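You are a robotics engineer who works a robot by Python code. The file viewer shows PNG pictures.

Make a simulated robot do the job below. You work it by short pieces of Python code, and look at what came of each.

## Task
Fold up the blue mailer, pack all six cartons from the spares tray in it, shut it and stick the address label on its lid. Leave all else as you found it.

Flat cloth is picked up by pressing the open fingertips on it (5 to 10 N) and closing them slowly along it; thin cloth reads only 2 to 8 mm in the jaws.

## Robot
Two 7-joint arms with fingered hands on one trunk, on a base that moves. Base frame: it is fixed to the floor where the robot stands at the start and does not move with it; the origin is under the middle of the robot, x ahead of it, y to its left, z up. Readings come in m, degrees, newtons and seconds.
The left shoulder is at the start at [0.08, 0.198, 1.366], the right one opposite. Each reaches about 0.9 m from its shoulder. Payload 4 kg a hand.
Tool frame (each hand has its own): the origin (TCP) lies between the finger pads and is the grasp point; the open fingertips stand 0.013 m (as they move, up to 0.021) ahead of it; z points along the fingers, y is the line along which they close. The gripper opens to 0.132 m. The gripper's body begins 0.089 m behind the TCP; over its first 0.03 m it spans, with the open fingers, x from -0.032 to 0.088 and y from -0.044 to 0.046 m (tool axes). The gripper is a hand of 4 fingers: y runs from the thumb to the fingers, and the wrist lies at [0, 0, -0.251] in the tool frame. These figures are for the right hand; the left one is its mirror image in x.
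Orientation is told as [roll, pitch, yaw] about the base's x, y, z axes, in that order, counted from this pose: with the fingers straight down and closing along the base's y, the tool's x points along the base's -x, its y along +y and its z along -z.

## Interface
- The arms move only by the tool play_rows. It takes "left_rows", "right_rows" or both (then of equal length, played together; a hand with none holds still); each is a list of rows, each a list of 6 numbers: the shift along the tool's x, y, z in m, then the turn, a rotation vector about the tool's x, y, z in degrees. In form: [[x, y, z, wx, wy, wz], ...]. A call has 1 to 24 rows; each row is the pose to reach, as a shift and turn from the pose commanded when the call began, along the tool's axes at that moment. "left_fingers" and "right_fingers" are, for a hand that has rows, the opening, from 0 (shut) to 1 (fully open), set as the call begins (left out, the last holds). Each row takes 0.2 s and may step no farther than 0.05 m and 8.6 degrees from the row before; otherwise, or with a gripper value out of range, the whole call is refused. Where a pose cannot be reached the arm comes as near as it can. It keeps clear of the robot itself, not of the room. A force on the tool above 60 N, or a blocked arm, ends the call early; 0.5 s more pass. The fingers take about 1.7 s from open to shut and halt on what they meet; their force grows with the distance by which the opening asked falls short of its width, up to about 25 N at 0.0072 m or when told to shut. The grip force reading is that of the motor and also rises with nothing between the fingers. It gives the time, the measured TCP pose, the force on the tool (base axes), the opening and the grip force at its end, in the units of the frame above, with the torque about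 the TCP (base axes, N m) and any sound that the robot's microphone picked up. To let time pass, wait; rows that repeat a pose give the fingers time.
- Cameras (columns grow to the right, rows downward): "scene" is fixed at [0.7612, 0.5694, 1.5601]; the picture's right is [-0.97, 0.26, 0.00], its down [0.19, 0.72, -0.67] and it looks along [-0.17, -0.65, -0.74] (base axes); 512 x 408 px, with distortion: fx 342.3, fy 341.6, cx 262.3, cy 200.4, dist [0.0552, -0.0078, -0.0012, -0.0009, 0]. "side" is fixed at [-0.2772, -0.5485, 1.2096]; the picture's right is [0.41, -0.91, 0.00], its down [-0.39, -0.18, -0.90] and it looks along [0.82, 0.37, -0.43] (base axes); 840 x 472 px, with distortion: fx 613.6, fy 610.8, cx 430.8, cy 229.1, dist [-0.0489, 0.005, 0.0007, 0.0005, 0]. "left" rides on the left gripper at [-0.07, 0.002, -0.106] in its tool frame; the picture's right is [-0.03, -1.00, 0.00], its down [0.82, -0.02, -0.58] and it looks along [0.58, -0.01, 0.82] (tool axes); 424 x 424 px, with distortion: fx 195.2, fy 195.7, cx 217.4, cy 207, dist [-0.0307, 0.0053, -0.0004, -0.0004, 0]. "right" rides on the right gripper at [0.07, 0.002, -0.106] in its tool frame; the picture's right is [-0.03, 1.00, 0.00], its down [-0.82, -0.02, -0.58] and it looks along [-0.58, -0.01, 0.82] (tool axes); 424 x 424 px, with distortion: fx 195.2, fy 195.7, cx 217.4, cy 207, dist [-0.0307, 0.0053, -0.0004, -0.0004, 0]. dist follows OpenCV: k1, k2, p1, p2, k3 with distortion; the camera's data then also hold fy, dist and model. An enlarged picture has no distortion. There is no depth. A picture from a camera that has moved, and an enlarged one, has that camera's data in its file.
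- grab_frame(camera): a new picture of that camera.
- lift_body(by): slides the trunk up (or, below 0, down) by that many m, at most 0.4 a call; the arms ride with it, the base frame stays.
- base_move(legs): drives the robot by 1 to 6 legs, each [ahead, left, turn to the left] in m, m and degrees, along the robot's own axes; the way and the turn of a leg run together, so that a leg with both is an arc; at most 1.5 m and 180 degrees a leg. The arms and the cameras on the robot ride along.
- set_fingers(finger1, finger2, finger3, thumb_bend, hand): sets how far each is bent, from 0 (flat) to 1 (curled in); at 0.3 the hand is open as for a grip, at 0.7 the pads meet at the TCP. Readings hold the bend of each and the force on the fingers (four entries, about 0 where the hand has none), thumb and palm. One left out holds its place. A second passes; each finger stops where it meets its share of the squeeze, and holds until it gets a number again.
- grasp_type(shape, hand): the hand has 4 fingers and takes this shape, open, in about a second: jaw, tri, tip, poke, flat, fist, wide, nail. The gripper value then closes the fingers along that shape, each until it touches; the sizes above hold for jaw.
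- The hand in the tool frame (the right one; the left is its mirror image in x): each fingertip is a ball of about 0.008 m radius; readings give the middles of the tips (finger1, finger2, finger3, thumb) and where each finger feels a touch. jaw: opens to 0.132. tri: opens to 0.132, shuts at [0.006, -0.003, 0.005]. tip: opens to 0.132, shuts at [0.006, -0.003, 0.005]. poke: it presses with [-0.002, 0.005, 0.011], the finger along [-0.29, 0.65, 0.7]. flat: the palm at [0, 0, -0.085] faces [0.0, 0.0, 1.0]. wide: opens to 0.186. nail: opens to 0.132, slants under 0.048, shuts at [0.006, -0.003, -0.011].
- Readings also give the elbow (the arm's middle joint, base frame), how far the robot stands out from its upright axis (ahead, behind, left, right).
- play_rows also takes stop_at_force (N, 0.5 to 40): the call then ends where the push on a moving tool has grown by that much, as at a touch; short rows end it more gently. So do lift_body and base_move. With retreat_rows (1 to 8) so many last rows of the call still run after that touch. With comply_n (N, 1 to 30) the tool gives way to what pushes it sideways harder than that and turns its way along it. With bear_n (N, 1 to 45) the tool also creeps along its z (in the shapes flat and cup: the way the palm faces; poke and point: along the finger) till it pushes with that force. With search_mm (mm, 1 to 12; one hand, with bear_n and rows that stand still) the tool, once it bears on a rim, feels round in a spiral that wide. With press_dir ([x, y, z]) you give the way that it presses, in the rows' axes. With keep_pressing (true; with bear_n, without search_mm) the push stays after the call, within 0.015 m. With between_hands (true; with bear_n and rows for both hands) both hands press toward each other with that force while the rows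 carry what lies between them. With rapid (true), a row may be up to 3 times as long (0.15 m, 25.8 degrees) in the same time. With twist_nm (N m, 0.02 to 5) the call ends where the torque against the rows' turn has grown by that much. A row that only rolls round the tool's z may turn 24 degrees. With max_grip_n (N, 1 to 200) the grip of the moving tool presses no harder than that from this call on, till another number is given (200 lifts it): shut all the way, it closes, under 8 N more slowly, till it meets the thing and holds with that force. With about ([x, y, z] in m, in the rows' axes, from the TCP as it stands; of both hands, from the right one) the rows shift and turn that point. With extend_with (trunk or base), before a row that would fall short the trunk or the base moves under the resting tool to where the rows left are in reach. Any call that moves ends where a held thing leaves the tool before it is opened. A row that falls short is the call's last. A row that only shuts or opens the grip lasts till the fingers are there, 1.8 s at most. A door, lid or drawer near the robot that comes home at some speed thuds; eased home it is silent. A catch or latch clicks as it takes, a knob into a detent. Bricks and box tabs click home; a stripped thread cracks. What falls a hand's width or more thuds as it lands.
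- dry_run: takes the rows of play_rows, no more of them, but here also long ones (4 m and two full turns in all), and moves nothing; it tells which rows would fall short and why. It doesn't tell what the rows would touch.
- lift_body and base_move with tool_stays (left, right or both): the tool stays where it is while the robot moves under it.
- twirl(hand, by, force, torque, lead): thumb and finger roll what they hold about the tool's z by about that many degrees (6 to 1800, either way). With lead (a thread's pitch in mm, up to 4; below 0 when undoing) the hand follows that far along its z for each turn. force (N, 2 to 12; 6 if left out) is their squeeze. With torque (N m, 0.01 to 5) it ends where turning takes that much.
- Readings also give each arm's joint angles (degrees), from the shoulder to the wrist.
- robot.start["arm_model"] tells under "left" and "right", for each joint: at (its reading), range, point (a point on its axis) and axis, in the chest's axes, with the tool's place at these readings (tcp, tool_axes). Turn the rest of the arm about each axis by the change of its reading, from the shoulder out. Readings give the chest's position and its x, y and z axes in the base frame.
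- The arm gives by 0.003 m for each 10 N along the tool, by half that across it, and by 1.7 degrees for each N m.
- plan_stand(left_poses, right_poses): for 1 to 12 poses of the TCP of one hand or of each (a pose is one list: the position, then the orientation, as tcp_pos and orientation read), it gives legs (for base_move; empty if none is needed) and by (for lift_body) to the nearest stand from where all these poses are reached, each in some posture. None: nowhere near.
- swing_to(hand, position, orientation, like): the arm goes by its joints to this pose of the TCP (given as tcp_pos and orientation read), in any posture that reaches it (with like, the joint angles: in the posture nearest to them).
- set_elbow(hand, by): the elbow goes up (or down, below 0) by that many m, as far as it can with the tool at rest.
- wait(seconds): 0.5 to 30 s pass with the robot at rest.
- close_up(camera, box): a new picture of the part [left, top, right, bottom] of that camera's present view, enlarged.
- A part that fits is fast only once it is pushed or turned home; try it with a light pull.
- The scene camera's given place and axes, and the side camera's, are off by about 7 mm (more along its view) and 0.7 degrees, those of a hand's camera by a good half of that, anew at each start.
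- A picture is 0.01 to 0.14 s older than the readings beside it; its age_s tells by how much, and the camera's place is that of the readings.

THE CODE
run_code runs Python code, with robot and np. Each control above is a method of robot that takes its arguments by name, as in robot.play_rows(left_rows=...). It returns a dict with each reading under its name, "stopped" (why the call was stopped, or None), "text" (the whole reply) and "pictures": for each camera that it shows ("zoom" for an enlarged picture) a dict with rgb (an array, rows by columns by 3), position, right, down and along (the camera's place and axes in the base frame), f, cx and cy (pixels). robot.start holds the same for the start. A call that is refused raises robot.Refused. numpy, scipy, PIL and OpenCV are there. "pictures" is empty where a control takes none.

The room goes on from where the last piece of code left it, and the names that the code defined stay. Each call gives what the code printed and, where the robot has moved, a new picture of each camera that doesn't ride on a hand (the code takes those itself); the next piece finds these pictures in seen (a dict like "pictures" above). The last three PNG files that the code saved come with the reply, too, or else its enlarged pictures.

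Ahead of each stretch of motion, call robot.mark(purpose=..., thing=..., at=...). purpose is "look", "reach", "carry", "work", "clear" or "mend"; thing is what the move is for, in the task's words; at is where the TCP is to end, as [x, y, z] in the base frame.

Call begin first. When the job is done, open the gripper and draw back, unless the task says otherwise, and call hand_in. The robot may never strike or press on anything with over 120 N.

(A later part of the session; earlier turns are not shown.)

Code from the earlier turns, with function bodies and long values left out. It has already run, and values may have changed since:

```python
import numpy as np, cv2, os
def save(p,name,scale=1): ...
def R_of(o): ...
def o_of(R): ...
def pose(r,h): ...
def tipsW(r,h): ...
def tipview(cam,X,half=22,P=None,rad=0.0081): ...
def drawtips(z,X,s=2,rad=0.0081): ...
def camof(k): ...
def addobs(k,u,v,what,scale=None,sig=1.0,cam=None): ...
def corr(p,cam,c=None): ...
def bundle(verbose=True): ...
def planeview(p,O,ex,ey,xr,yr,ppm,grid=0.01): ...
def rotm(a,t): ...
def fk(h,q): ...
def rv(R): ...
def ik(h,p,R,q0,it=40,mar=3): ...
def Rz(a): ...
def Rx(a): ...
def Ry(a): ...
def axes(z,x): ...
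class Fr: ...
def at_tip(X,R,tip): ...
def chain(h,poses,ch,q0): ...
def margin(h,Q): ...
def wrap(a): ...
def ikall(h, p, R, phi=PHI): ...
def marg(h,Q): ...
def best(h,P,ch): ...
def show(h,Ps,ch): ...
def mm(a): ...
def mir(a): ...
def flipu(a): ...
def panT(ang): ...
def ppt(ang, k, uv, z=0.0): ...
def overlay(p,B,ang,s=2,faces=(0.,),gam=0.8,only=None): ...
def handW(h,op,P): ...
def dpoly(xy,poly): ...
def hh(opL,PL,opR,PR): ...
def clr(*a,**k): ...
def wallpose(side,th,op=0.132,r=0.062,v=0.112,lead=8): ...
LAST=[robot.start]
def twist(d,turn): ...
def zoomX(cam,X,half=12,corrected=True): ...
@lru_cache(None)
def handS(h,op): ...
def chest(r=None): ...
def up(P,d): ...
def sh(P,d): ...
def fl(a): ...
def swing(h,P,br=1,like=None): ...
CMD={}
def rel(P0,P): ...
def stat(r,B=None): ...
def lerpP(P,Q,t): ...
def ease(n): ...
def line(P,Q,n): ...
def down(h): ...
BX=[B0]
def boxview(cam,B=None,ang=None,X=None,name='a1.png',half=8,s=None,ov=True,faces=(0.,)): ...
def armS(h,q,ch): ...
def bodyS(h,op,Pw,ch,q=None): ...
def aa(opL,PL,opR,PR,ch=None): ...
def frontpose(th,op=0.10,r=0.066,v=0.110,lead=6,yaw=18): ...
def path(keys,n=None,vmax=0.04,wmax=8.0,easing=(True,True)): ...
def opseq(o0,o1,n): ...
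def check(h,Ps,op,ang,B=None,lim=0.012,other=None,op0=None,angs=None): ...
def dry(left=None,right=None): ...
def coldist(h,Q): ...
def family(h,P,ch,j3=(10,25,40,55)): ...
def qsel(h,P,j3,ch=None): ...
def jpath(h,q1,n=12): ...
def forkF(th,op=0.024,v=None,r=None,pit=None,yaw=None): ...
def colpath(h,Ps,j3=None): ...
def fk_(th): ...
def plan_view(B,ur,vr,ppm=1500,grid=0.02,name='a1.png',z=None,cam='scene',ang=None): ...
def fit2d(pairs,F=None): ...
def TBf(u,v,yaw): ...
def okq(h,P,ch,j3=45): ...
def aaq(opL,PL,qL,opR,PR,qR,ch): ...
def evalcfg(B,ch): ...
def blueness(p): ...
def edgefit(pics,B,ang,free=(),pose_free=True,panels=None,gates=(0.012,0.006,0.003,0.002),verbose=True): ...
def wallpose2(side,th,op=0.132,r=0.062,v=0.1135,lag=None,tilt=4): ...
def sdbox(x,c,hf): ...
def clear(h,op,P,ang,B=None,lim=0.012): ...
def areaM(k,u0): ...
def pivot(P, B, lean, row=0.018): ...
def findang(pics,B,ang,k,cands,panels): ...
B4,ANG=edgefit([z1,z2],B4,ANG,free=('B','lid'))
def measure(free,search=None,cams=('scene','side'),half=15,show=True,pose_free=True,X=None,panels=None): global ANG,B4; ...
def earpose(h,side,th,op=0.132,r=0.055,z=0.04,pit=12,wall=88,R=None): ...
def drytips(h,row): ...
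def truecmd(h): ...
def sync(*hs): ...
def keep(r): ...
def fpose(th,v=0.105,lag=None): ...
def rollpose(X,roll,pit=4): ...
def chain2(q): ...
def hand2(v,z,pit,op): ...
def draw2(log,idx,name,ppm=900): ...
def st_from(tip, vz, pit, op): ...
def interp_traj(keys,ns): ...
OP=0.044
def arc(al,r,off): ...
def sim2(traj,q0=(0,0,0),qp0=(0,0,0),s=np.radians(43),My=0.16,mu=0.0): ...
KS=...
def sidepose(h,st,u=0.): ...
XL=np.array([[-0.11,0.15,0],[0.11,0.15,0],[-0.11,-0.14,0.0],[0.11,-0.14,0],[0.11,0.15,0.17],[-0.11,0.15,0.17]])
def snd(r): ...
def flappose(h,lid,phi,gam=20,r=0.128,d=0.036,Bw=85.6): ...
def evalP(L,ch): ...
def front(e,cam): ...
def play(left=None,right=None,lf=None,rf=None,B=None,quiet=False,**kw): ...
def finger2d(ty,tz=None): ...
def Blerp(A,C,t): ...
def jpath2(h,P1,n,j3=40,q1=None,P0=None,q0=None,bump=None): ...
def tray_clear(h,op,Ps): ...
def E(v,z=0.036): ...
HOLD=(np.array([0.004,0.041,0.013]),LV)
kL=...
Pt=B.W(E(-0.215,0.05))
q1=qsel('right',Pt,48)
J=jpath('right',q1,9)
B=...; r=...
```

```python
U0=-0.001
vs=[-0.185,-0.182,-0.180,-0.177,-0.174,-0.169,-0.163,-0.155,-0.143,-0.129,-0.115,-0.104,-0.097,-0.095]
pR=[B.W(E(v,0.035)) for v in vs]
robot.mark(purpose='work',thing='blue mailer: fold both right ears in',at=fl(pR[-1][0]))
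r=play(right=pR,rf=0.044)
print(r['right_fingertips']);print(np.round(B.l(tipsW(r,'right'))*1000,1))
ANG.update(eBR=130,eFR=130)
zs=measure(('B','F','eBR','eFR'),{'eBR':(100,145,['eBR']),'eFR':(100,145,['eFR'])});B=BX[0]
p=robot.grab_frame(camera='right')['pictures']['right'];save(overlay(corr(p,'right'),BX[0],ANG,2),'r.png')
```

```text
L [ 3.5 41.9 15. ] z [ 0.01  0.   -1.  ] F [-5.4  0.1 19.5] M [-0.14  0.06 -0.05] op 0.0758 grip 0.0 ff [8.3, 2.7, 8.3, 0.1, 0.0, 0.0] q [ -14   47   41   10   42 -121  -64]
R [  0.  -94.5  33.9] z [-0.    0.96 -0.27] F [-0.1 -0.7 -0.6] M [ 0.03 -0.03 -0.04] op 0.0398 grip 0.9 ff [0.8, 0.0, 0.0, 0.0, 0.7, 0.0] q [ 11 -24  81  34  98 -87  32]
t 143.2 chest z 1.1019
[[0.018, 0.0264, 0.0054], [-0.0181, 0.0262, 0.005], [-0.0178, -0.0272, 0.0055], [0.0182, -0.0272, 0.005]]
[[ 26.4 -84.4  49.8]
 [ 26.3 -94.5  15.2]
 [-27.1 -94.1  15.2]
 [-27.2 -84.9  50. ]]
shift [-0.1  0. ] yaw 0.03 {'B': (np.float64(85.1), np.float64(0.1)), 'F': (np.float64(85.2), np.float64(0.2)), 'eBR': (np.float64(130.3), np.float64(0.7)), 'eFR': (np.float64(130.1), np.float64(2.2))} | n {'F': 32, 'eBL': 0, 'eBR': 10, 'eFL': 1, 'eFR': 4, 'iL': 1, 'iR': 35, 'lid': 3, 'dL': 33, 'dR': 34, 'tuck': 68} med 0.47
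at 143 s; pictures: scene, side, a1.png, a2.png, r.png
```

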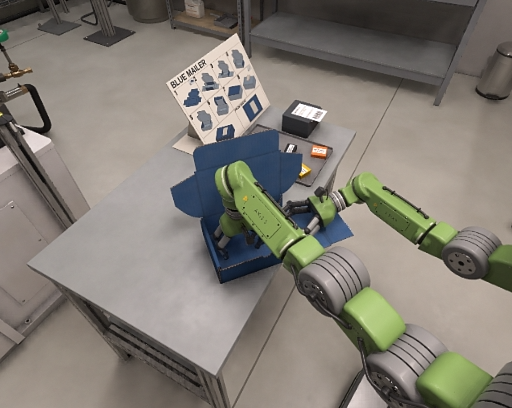

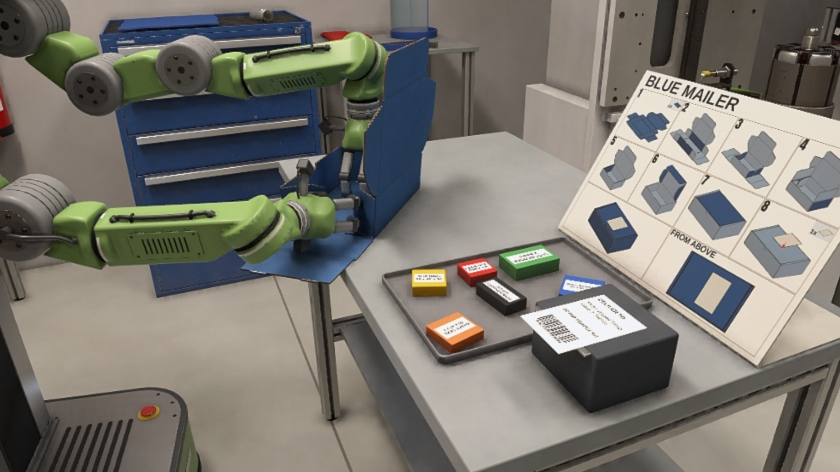

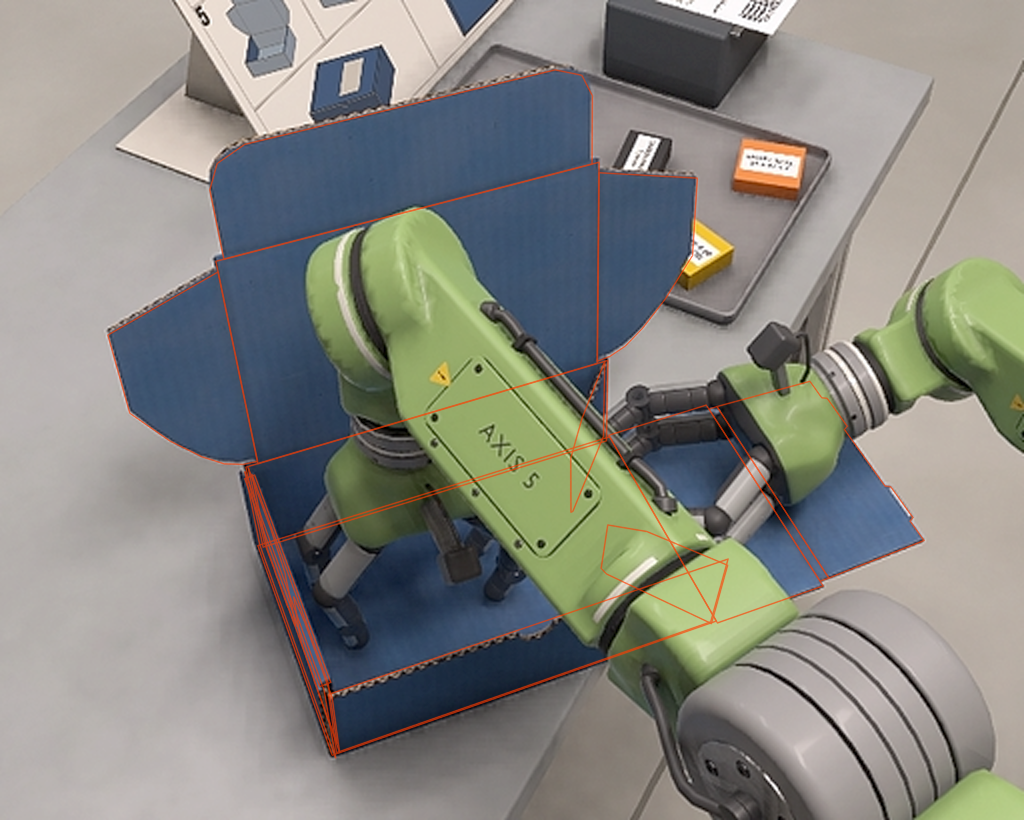

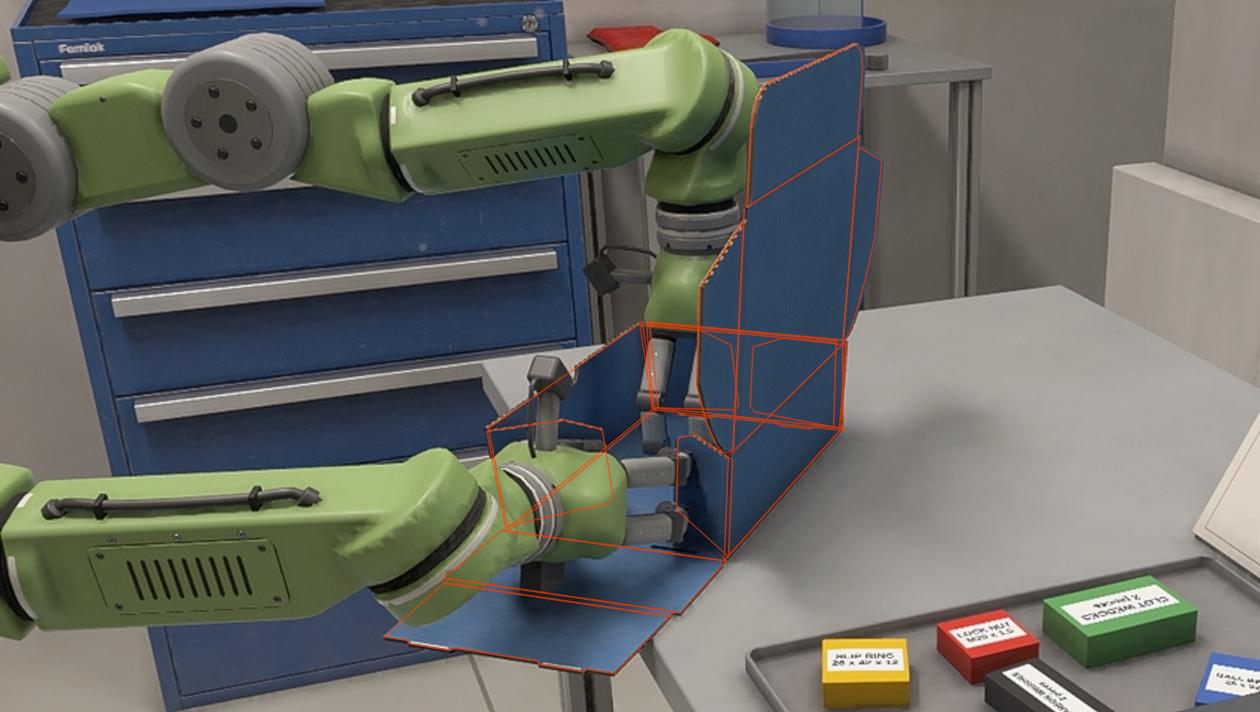

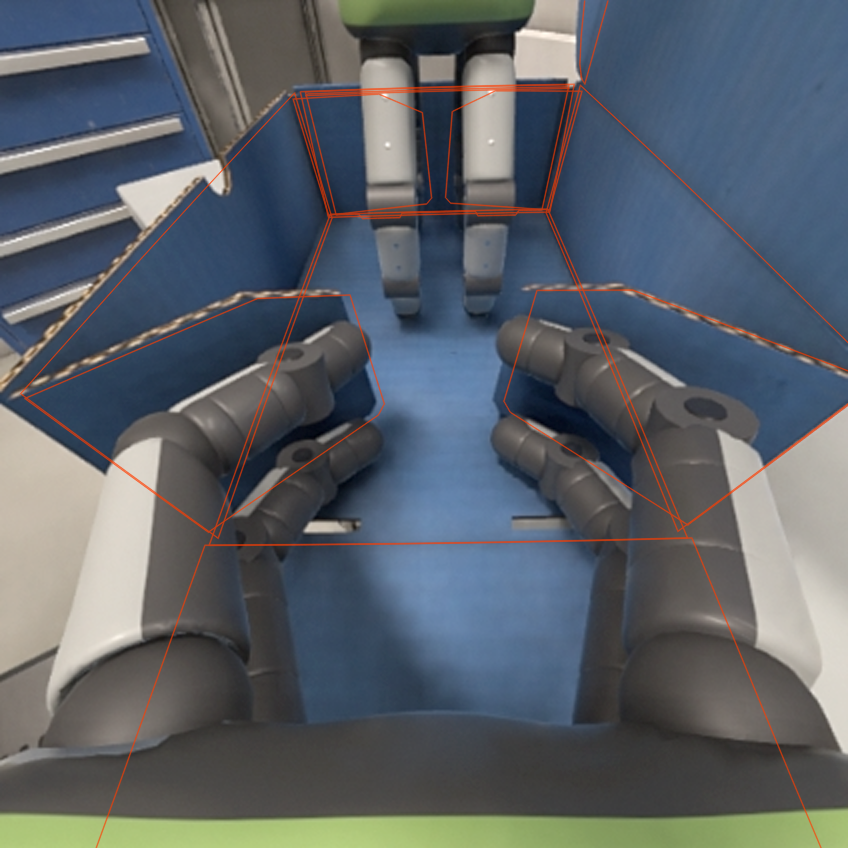

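```python
cr=B.L(CMD['right']);S0_=sidepose('right',KS[0]);A_=dict(ANG,eBR=86,eFR=86)
kR=[cr,(np.array([0,-0.165,0.048]),lerpP(cr,S0_,0.08)[1]),(np.array([0,-0.25,0.064]),lerpP(cr,S0_,0.42)[1]),(np.array([0,-0.313,0.03]),lerpP(cr,S0_,0.78)[1]),sh(S0_,[0,-0.012,0.005]),S0_]
pA=path([B.W(k) for k in kR],vmax=0.045,easing=(True,False))
check('right',pA[4:],OP,A_,B,0.03,(0.075,CMD['left']));print(colpath('right',pA,85))
pB=path([B.W(sidepose('right',k)) for k in KS[:9]],vmax=0.022,easing=(False,True))
CMDs=CMD['right'];CMD['right']=pA[-1]
check('right',pB,OP,dict(A_,oR=-90),B,0.03,(0.075,CMD['left']));print(colpath('right',pB,85))
pC=path([B.W(sidepose('right',k)) for k in KS[8:]],vmax=0.012,wmax=7);CMD['right']=pB[-1]
check('right',pC,OP,dict(A_,oR=-90),B,0.03,(0.075,CMD['left']));print(colpath('right',pC,85));CMD['right']=CMDs
print(len(pA),[clr('right',OP,B.L(P),A_,B,0.012) for P in pA[3:]])
dry(right=pA);dry(right=(pA+pB+pC)[1::2][:24])
```

```text
right 10 rows; step [ 0.132 26.207] margin 29 (8, array([  45.,  -14.,   55.,   40.,  135., -131.,  -49.])) 
   clear {'sR': (27.3, 'f-1-1.3', 0), 'iR': (10.0, 'f-1-1.2', 3)} 
   arms (182, 'f+1+1.0', 'f+1+1.3', 0)
[91, 83, 75, 72, 71, 72, 74, 79, 86, 92, 98, 107, 123, 137]
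right 13 rows; step [0.021 5.961] margin 33 (0, array([  40.,   -9.,   43.,   44.,  131., -124.,  -60.])) 
   clear {'table': (24.6, 'f-1-1.2', 6), 'eBR': (-3.2, 'f-1-1.3', 12), 'eFR': (-3.2, 'f+1-1.3', 12)} 
   arms (90, 'f-1+1.0', 'f+1+1.3', 12)
[132, 125, 116, 107, 95, 87, 82, 79, 79, 81, 87, 92, 94]
right 13 rows; step [0.011 6.683] margin 17 (11, array([ -14.,   19.,   72.,   19.,   55., -141.,    8.])) 
   clear {'eBR': (-4.6, 'f-1-1.3', 4), 'eFR': (-4.6, 'f+1-1.3', 4), 'base': (23.7, 'f+1+1.3', 12), 'oR': (25.8, 'f+1-1.3', 12), 'table': (26.7, 'f+1+1.3', 12)} 
   arms (19, 'f-1+1.0', 'f+1+1.1', 12)
[98, 104, 114, 126, 138, 150, 163, 177, 192, 209, 212, 213, 214]
14 [{}, {}, {}, {}, {'iR': (10.0, 'f-1-1.2')}, {}, {}, {}, {}, {}, {}]
DRY: every row is in reach
right fingertips at the last pose, as now bent (base frame): [[0.34, 0.001, 0.737], [0.345, -0.035, 0.737], [0.345, -0.035, 0.683], [0.34, 0.001, 0.683]]
DRY: every row is in reach
right fingertips at the last pose, as now bent (base frame): [[0.558, 0.028, 0.794], [0.563, -0.008, 0.794], [0.509, -0.014, 0.794], [0.505, 0.021, 0.794]]
at 143 s; pictures: scene, side
```

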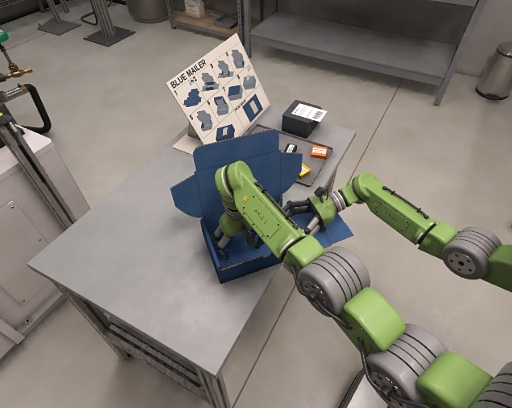

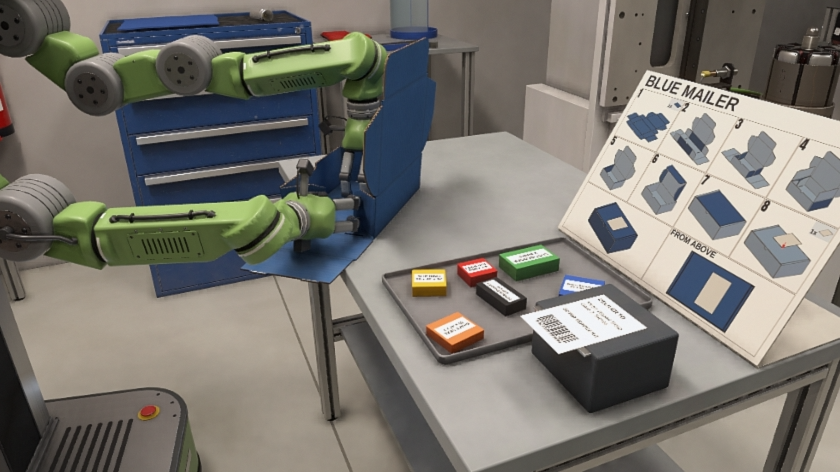

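```python
robot.mark(purpose='reach',thing='right side wall of the blue mailer',at=fl(pA[-1][0]))
r=play(right=pA,rf=0.0495)
print(r['right_fingertips']);print(np.round(B.l(tipsW(r,'right'))*1000,1))
ANG.update(eBR=86,eFR=86)
zs=measure(('B','F','eBR','eFR'),{'eBR':(70,105,['eBR']),'eFR':(70,105,['eFR'])});B=BX[0]
```

```text
L [ 3.6 41.1 16. ] z [ 0.01 -0.   -1.  ] F [-5.3 -0.  19.8] M [-0.13  0.04 -0.12] op 0.0758 grip 0.1 ff [8.0, 3.2, 8.1, 0.0, 0.0, 0.0] q [ -14   47   41   10   42 -121  -64]
R [   0.4 -300.5  -51.7] z [-0.    1.    0.01] F [-0.2 -0.1 -0.7] M [-0.05  0.01  0.  ] op 0.0483 grip 0.1 ff [0.1, 0.0, 0.0, 0.1, 0.0, 0.0] q [  43  -10   48   36  133 -129  -60]
t 146.5 chest z 1.1019
[[0.0192, 0.0329, 0.0053], [-0.0174, 0.0318, 0.0061], [-0.018, -0.0319, 0.0062], [0.0176, -0.0321, 0.005]]
[[ -19.  -295.4  -18.8]
 [  17.6 -294.5  -19.8]
 [  18.5 -294.1  -83.5]
 [ -17.1 -295.3  -83.8]]
shift [-0.3 -0.3] yaw 0.07 {'B': (np.float64(85.1), np.float64(0.0)), 'F': (np.float64(85.6), np.float64(0.2)), 'eBR': (np.float64(86.9), np.float64(0.3)), 'eFR': (np.float64(86.9), np.float64(0.3))} | n {'F': 39, 'eBL': 0, 'eBR': 14, 'eFL': 1, 'eFR': 14, 'iL': 1, 'iR': 38, 'lid': 3, 'dL': 37, 'dR': 33, 'tuck': 69} med 0.43
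at 146 s; pictures: scene, side, a1.png, a2.png
```

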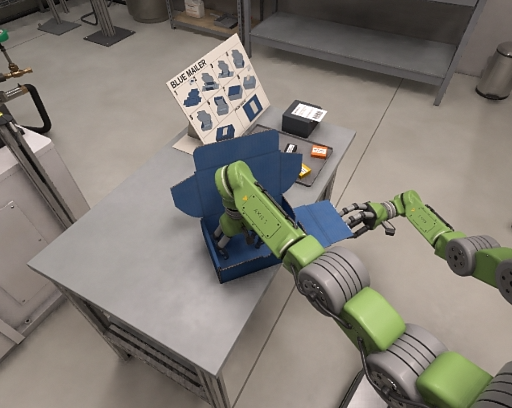

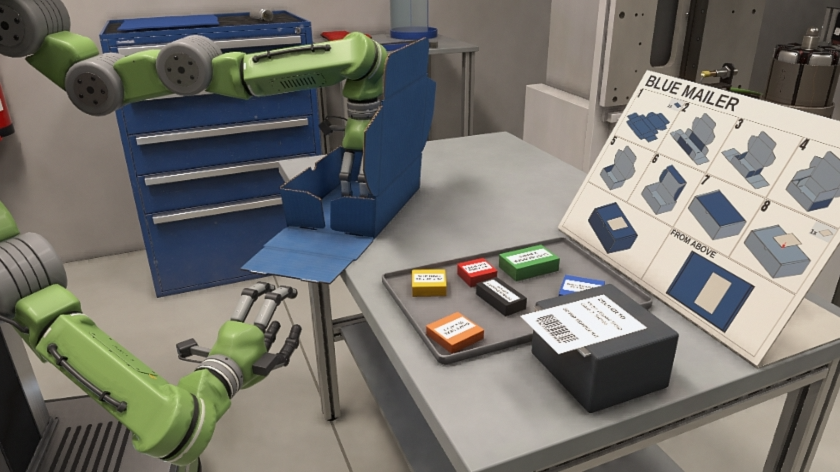

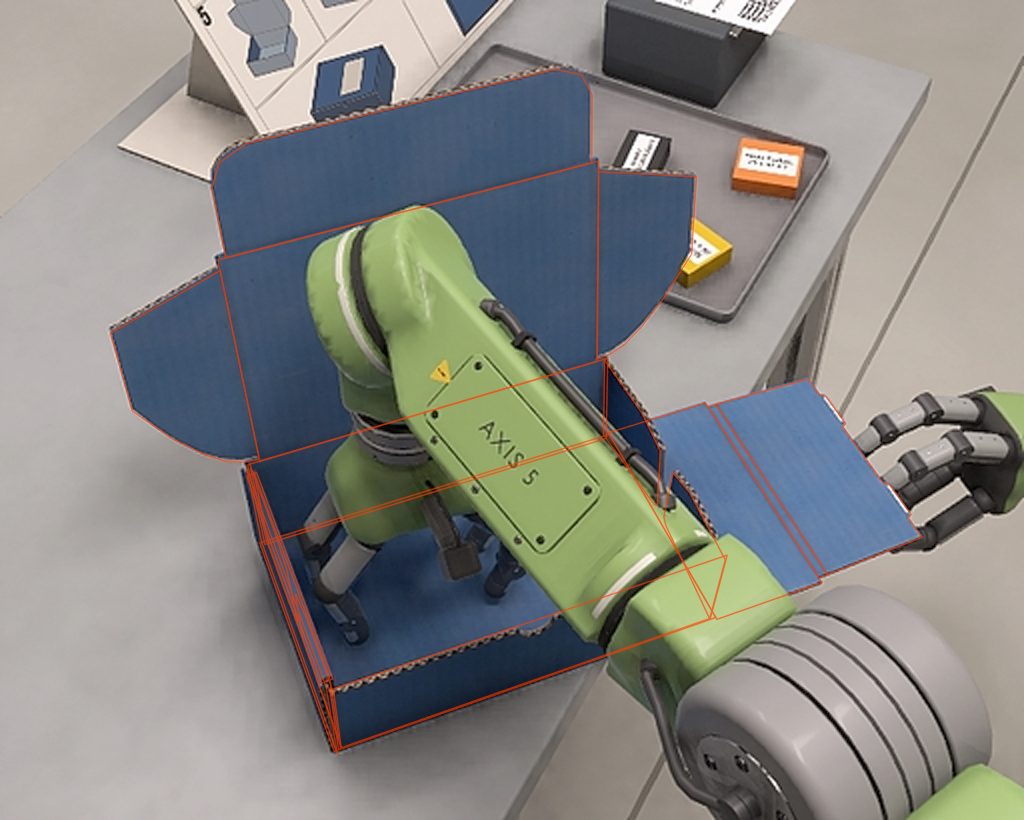

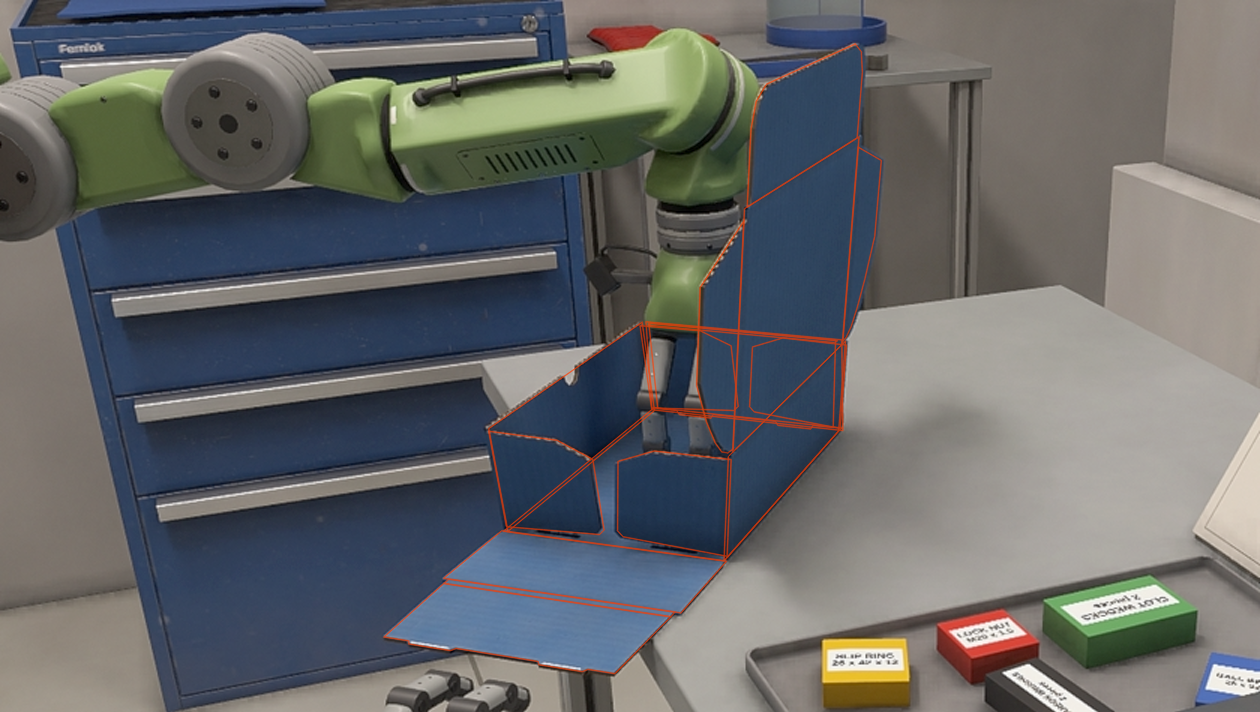

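```python
pB=path([B.W(sidepose('right',k)) for k in KS[:9]],vmax=0.022,easing=(False,True))
pC=path([B.W(sidepose('right',k)) for k in KS[8:]],vmax=0.012,wmax=7)
robot.mark(purpose='work',thing='right side wall of the blue mailer',at=fl(pB[-1][0]))
r=play(right=pB)
F=np.array(r['right_wrist_force'])@B.R
XR=XL*np.array([1,-1,1])
ANG.update(oR=90,sR=18,iR=20,eBR=90,eFR=90)
zs=measure(('oR','iR'),X=XR);B=BX[0]
if not r['stopped'] and -7<F[1]<-1.5 and 82<ANG['oR']<97:
    pC=path([B.W(sidepose('right',k)) for k in KS[8:]],vmax=0.012,wmax=7)
    robot.mark(purpose='work',thing='right inner wall of the blue mailer',at=fl(pC[-1][0]))
    r=play(right=pC)
    print(np.round(B.l(tipsW(r,'right'))*1000,1))
p=robot.grab_frame(camera='right')['pictures']['right'];save(p['rgb'],'r.png',2)
```

```text
L [ 4.  41.3 16.2] z [ 0.01 -0.   -1.  ] F [-3.7  1.6 18.6] M [-0.23  0.02 -0.12] op 0.0763 grip 0.1 ff [7.5, 4.6, 7.0, 0.1, 0.0, 0.0] q [ -14   48   41   10   42 -121  -64]
R [   0.6 -126.6   89.1] z [ 0.    0.91 -0.42] F [-1.3 -4.4  0.9] M [0.03 0.03 0.07] op 0.0491 grip 0.1 ff [3.1, 0.0, 0.5, 0.1, 0.1, 0.0] q [  14  -21   74   59   93 -104  -31]
t 149.6 chest z 1.1019
shift [ 0.1 -0.1] yaw 0.03 {'oR': (np.float64(91.4), np.float64(0.4)), 'iR': (np.float64(17.7), np.float64(0.8))} | n {'F': 20, 'eBL': 0, 'eBR': 1, 'eFL': 1, 'eFR': 0, 'iL': 1, 'iR': 21, 'lid': 1, 'dL': 26, 'dR': 34, 'tuck': 5} med 0.53
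L [ 3.6 41.5 16.2] z [ 0.01 -0.   -1.  ] F [-2.2  1.1 18.3] M [-0.13  0.12 -0.13] op 0.0764 grip 0.0 ff [10.6, 0.7, 7.6, 0.0, 0.0, 0.0] q [ -14   48   41    9   42 -121  -64]
R [   0.5 -104.    38.1] z [ 0. -0. -1.] F [0.4 1.5 2. ] M [ 0.05 -0.01  0.  ] op 0.0501 grip 0.1 ff [1.0, 1.1, 0.0, 0.0, 0.0, 0.0] q [ -14   19   71   20   56 -142    9]
t 152.6 chest z 1.1023
[[ -18.8  -71.2   32.7]
 [  18.3  -70.1   32. ]
 [  18.5 -137.    33.1]
 [ -16.3 -137.4   33.2]]
at 153 s; pictures: scene, side, a1.png, a2.png, r.png
```

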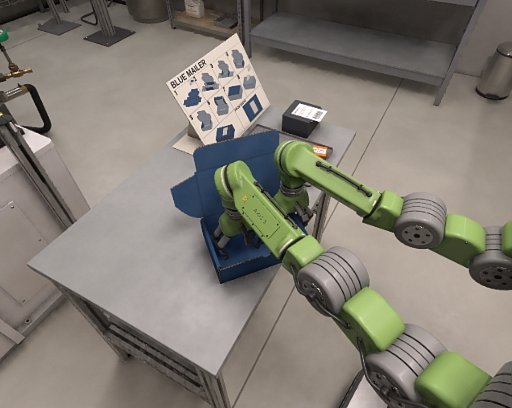

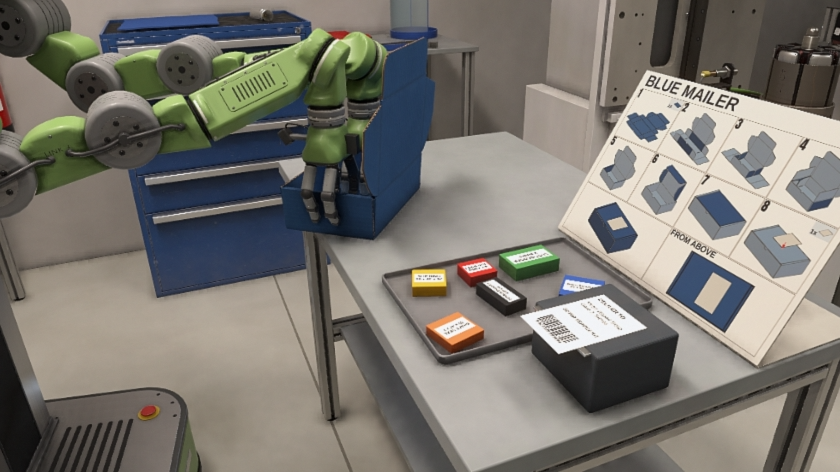

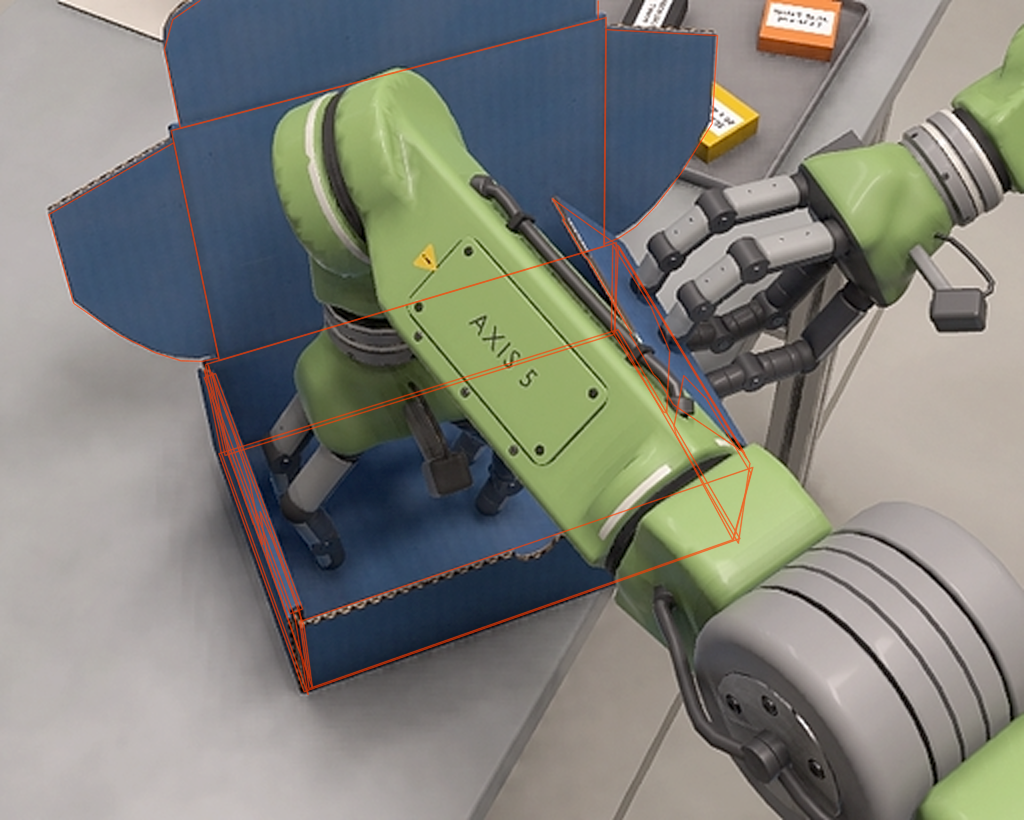

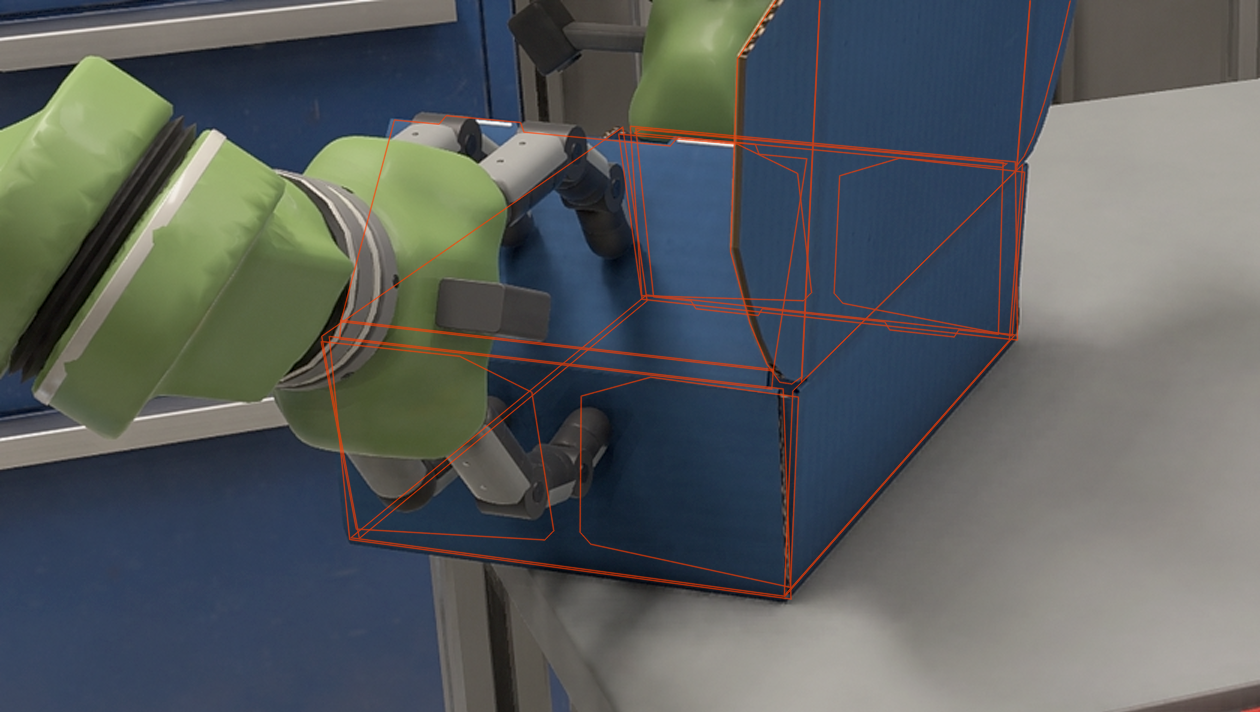

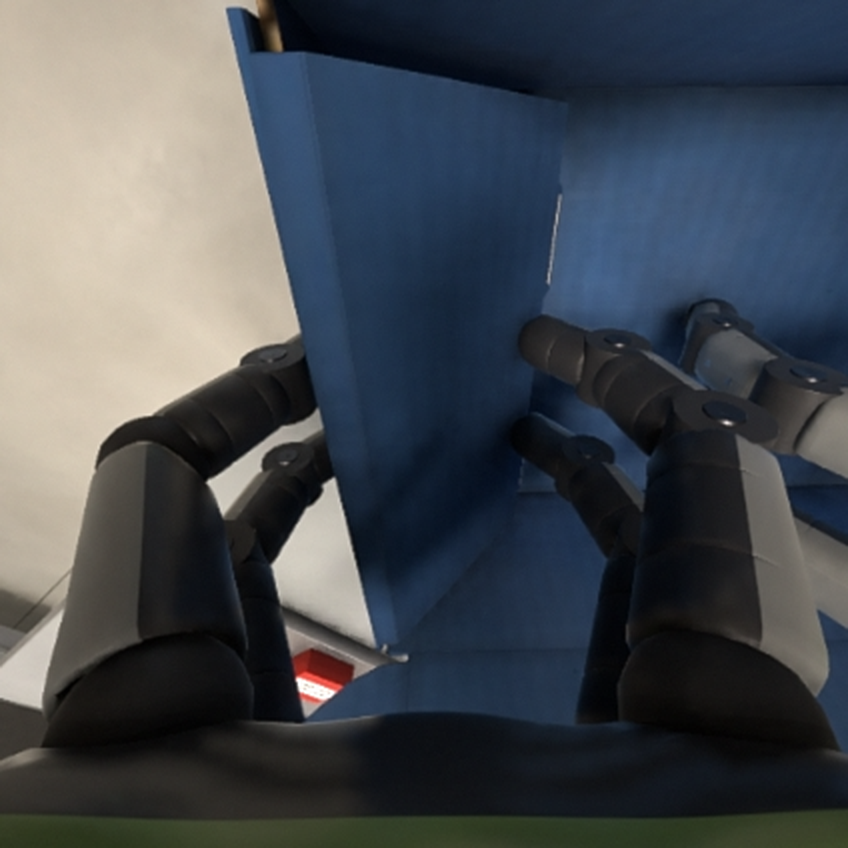

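```python
pD=[B.W(sidepose('right',(v,z,90,0))) for v,z in [(0.112,0.035),(0.120,0.033),(0.1225,0.032),(0.1225,0.031),(0.1222,0.029),(0.122,0.027),(0.122,0.025)]]
robot.mark(purpose='work',thing='tabs of the right inner wall',at=fl(pD[-1][0]))
r=play(right=pD,rf=0,max_grip_n=13)
print(np.round(B.l(tipsW(r,'right'))*1000,1))
p=robot.grab_frame(camera='right')['pictures']['right'];save(p['rgb'],'r.png',2)
p=robot.grab_frame(camera='left')['pictures']['left'];save(p['rgb'],'l.png',2)
```

```text
truecmd residual 0.004469850773461181
L [ 4.7 41.1 15.5] z [ 0.01 -0.   -1.  ] F [-2.  -0.1 19.4] M [-0.11  0.02 -0.08] op 0.0759 grip 0.0 ff [8.4, 2.3, 7.8, 0.1, 0.0, 0.0] q [ -14   47   41   10   42 -121  -64]
R [   0.7 -121.9   27.2] z [ 0. -0. -1.] F [-0.8 -2.6  2.3] M [-0.04 -0.   -0.01] op 0.0225 grip 13.0 ff [1.1, 1.1, 3.4, 0.1, 2.1, 0.1] q [ -12   14   74   22   55 -142    7]
t 154.5 chest z 1.102
[[ -17.8  -87.5   22.2]
 [  18.9  -87.8   22.5]
 [  17.9 -132.2   21.9]
 [ -17.8 -132.9   21.9]]
at 155 s; pictures: scene, side, r.png, l.png
```

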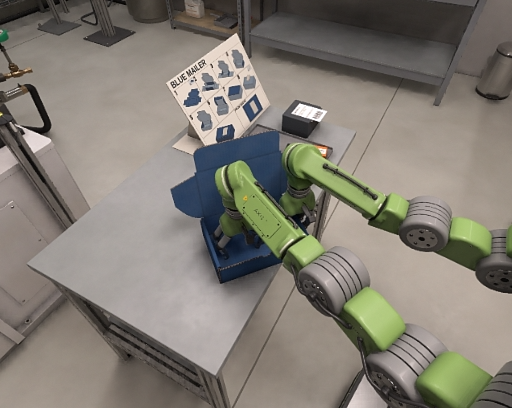

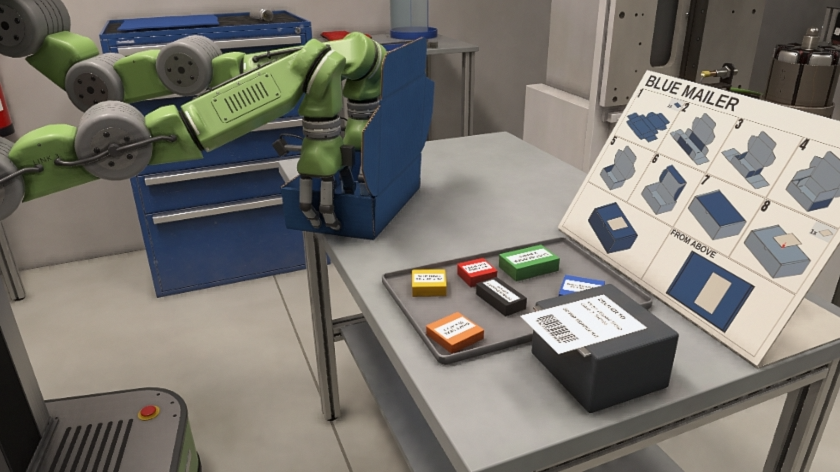

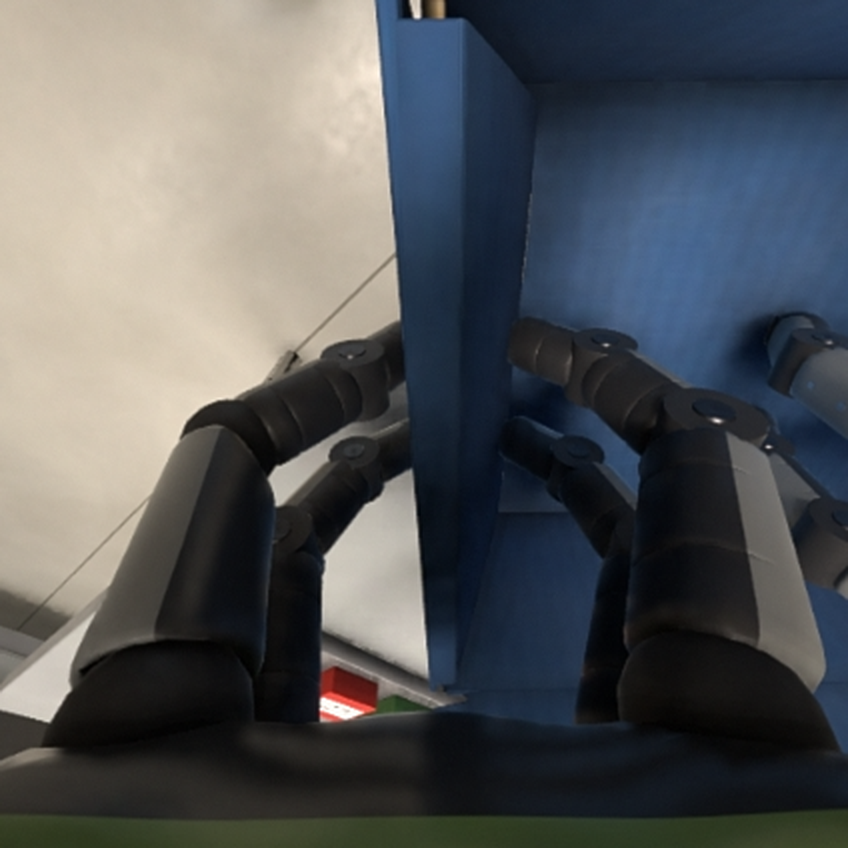

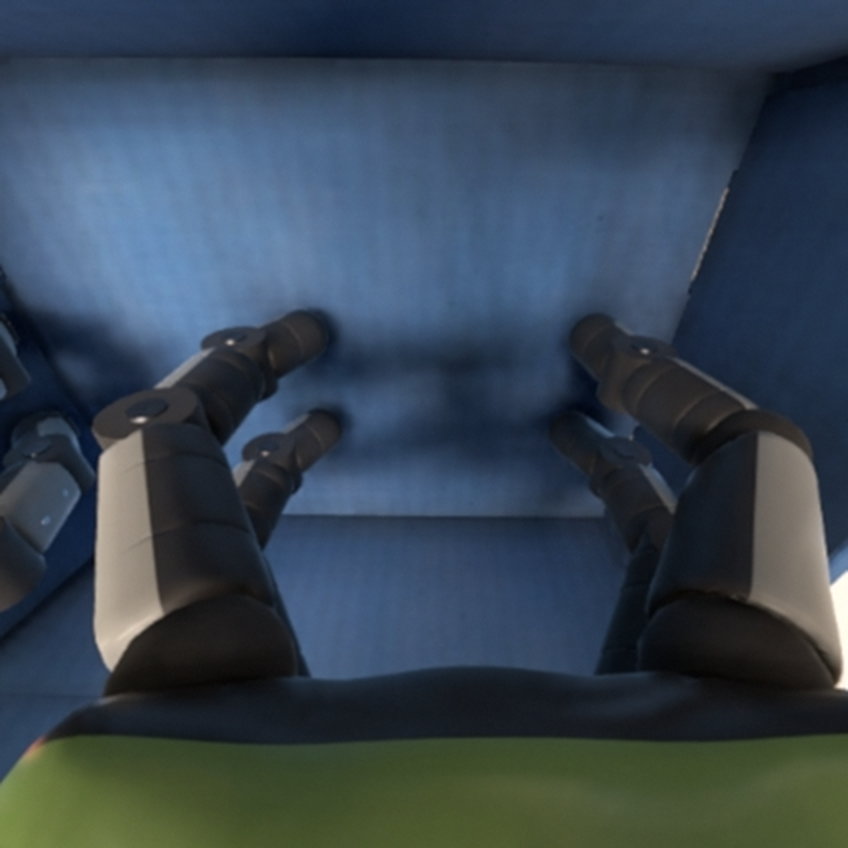

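```python
print(np.round(B.l(drytips('right',[0,0,0,0,0,0]))*1000,1))
p=robot.grab_frame(camera='right')['pictures']['right'];save(p['rgb'],'r.png',2)
print(r['right_bend'],r['right_touch'])
```

```text
[[ -17.6  -93.3   21.2]
 [  17.6  -93.8   21.2]
 [  17.9 -131.2   21.2]
 [ -18.5 -131.6   21.2]]
[0.54, 0.54, 0.68, 0.68] [[0.0176, 0.0274, 0.0073], [-0.0184, 0.0275, 0.0081], [-0.0179, -0.0054, 0.006], [0.0187, -0.0057, 0.0056]]
at 155 s; pictures: scene, side, r.png
```

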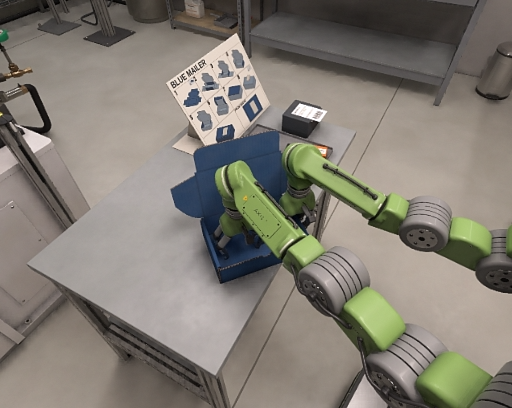

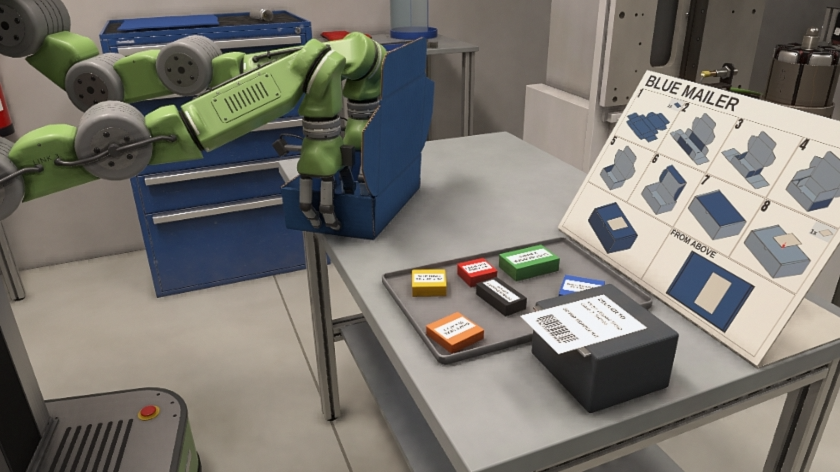

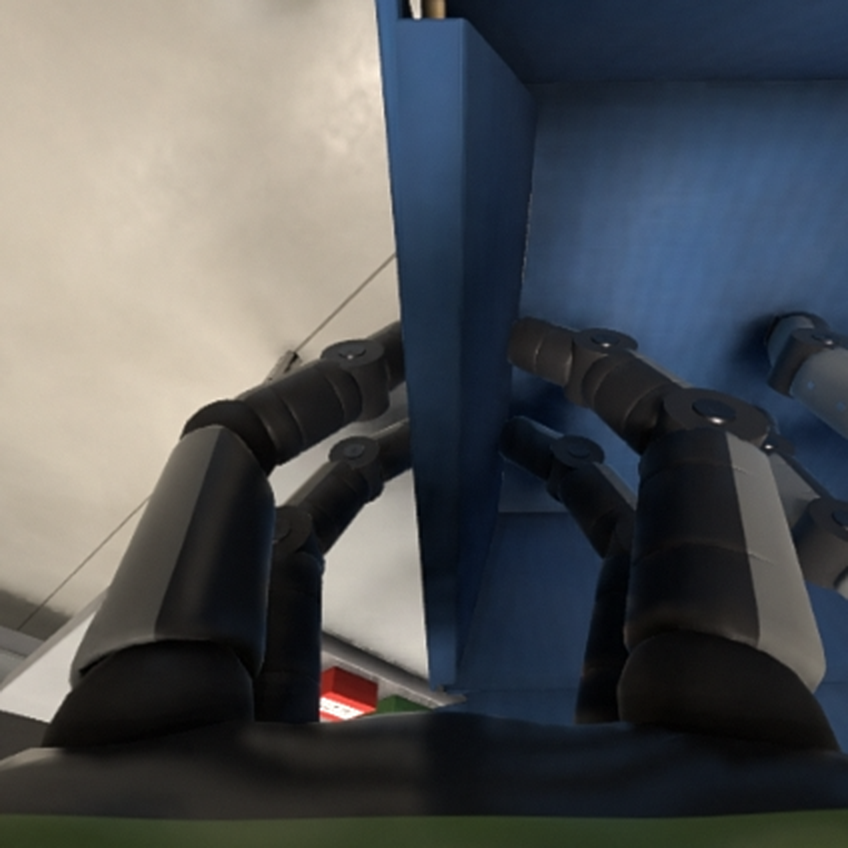

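```python
def truecmd(h):
    T0=drytips(h,[0,0,0,0,0,0])
    p=np.mean([T0]+[drytips(h,[0,0,0]+w) for w in ([179.99,0,0],[0,179.99,0],[0,0,179.99])],axis=(0,1))
    M=np.stack([(drytips(h,list(0.6*e)+[0,0,0])-drytips(h,list(-0.6*e)+[0,0,0])).mean(0)/1.2 for e in np.eye(3).tolist() for e in [np.array(e)]],1)
    U,_,V=np.linalg.svd(M);return p,U@V
_dt=drytips
def drytips(h,row): return _dt(h,[float(x) for x in row])
sync();print((B.L(CMD['right'])[0]*1000).round(1),(B.L(CMD['left'])[0]*1000).round(1))
pD=[B.W(sidepose('right',(v,z,90,0))) for v,z in [(0.1225,0.027),(0.1225,0.029),(0.1225,0.030),(0.1225,0.030)]]
r=play(right=pD,rf=0,max_grip_n=200)
print(np.round(B.l(tipsW(r,'right'))*1000,1))
p=robot.grab_frame(camera='right')['pictures']['right'];save(p['rgb'],'r.png',2)
```

```text
[  -0.  -122.2   25.2] [ 4.1 41.   4.2]
L [ 5.8 42.5 15.9] z [ 0. -0. -1.] F [-1.5  4.  19.3] M [-0.23  0.16 -0.12] op 0.0767 grip 0.1 ff [12.7, 0.6, 6.4, 0.0, 0.0, 0.0] q [ -14   48   41    9   42 -121  -64]
R [   1.2 -127.3   25. ] z [-0.01 -0.01 -1.  ] F [ 2.  -7.6 -7.3] M [-0.05 -0.01 -0.02] op 0.0087 grip 24.9 ff [14.4, 14.5, 18.4, 0.0, 17.5, 0.0] q [ -12   14   75   21   56 -143    8]
t 156.1 chest z 1.1022
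[[ -17.  -108.6   21.6]
 [  19.3 -108.4   21.6]
 [  18.9 -126.9   23.1]
 [ -16.2 -127.    22.9]]
at 156 s; pictures: scene, side, r.png
```

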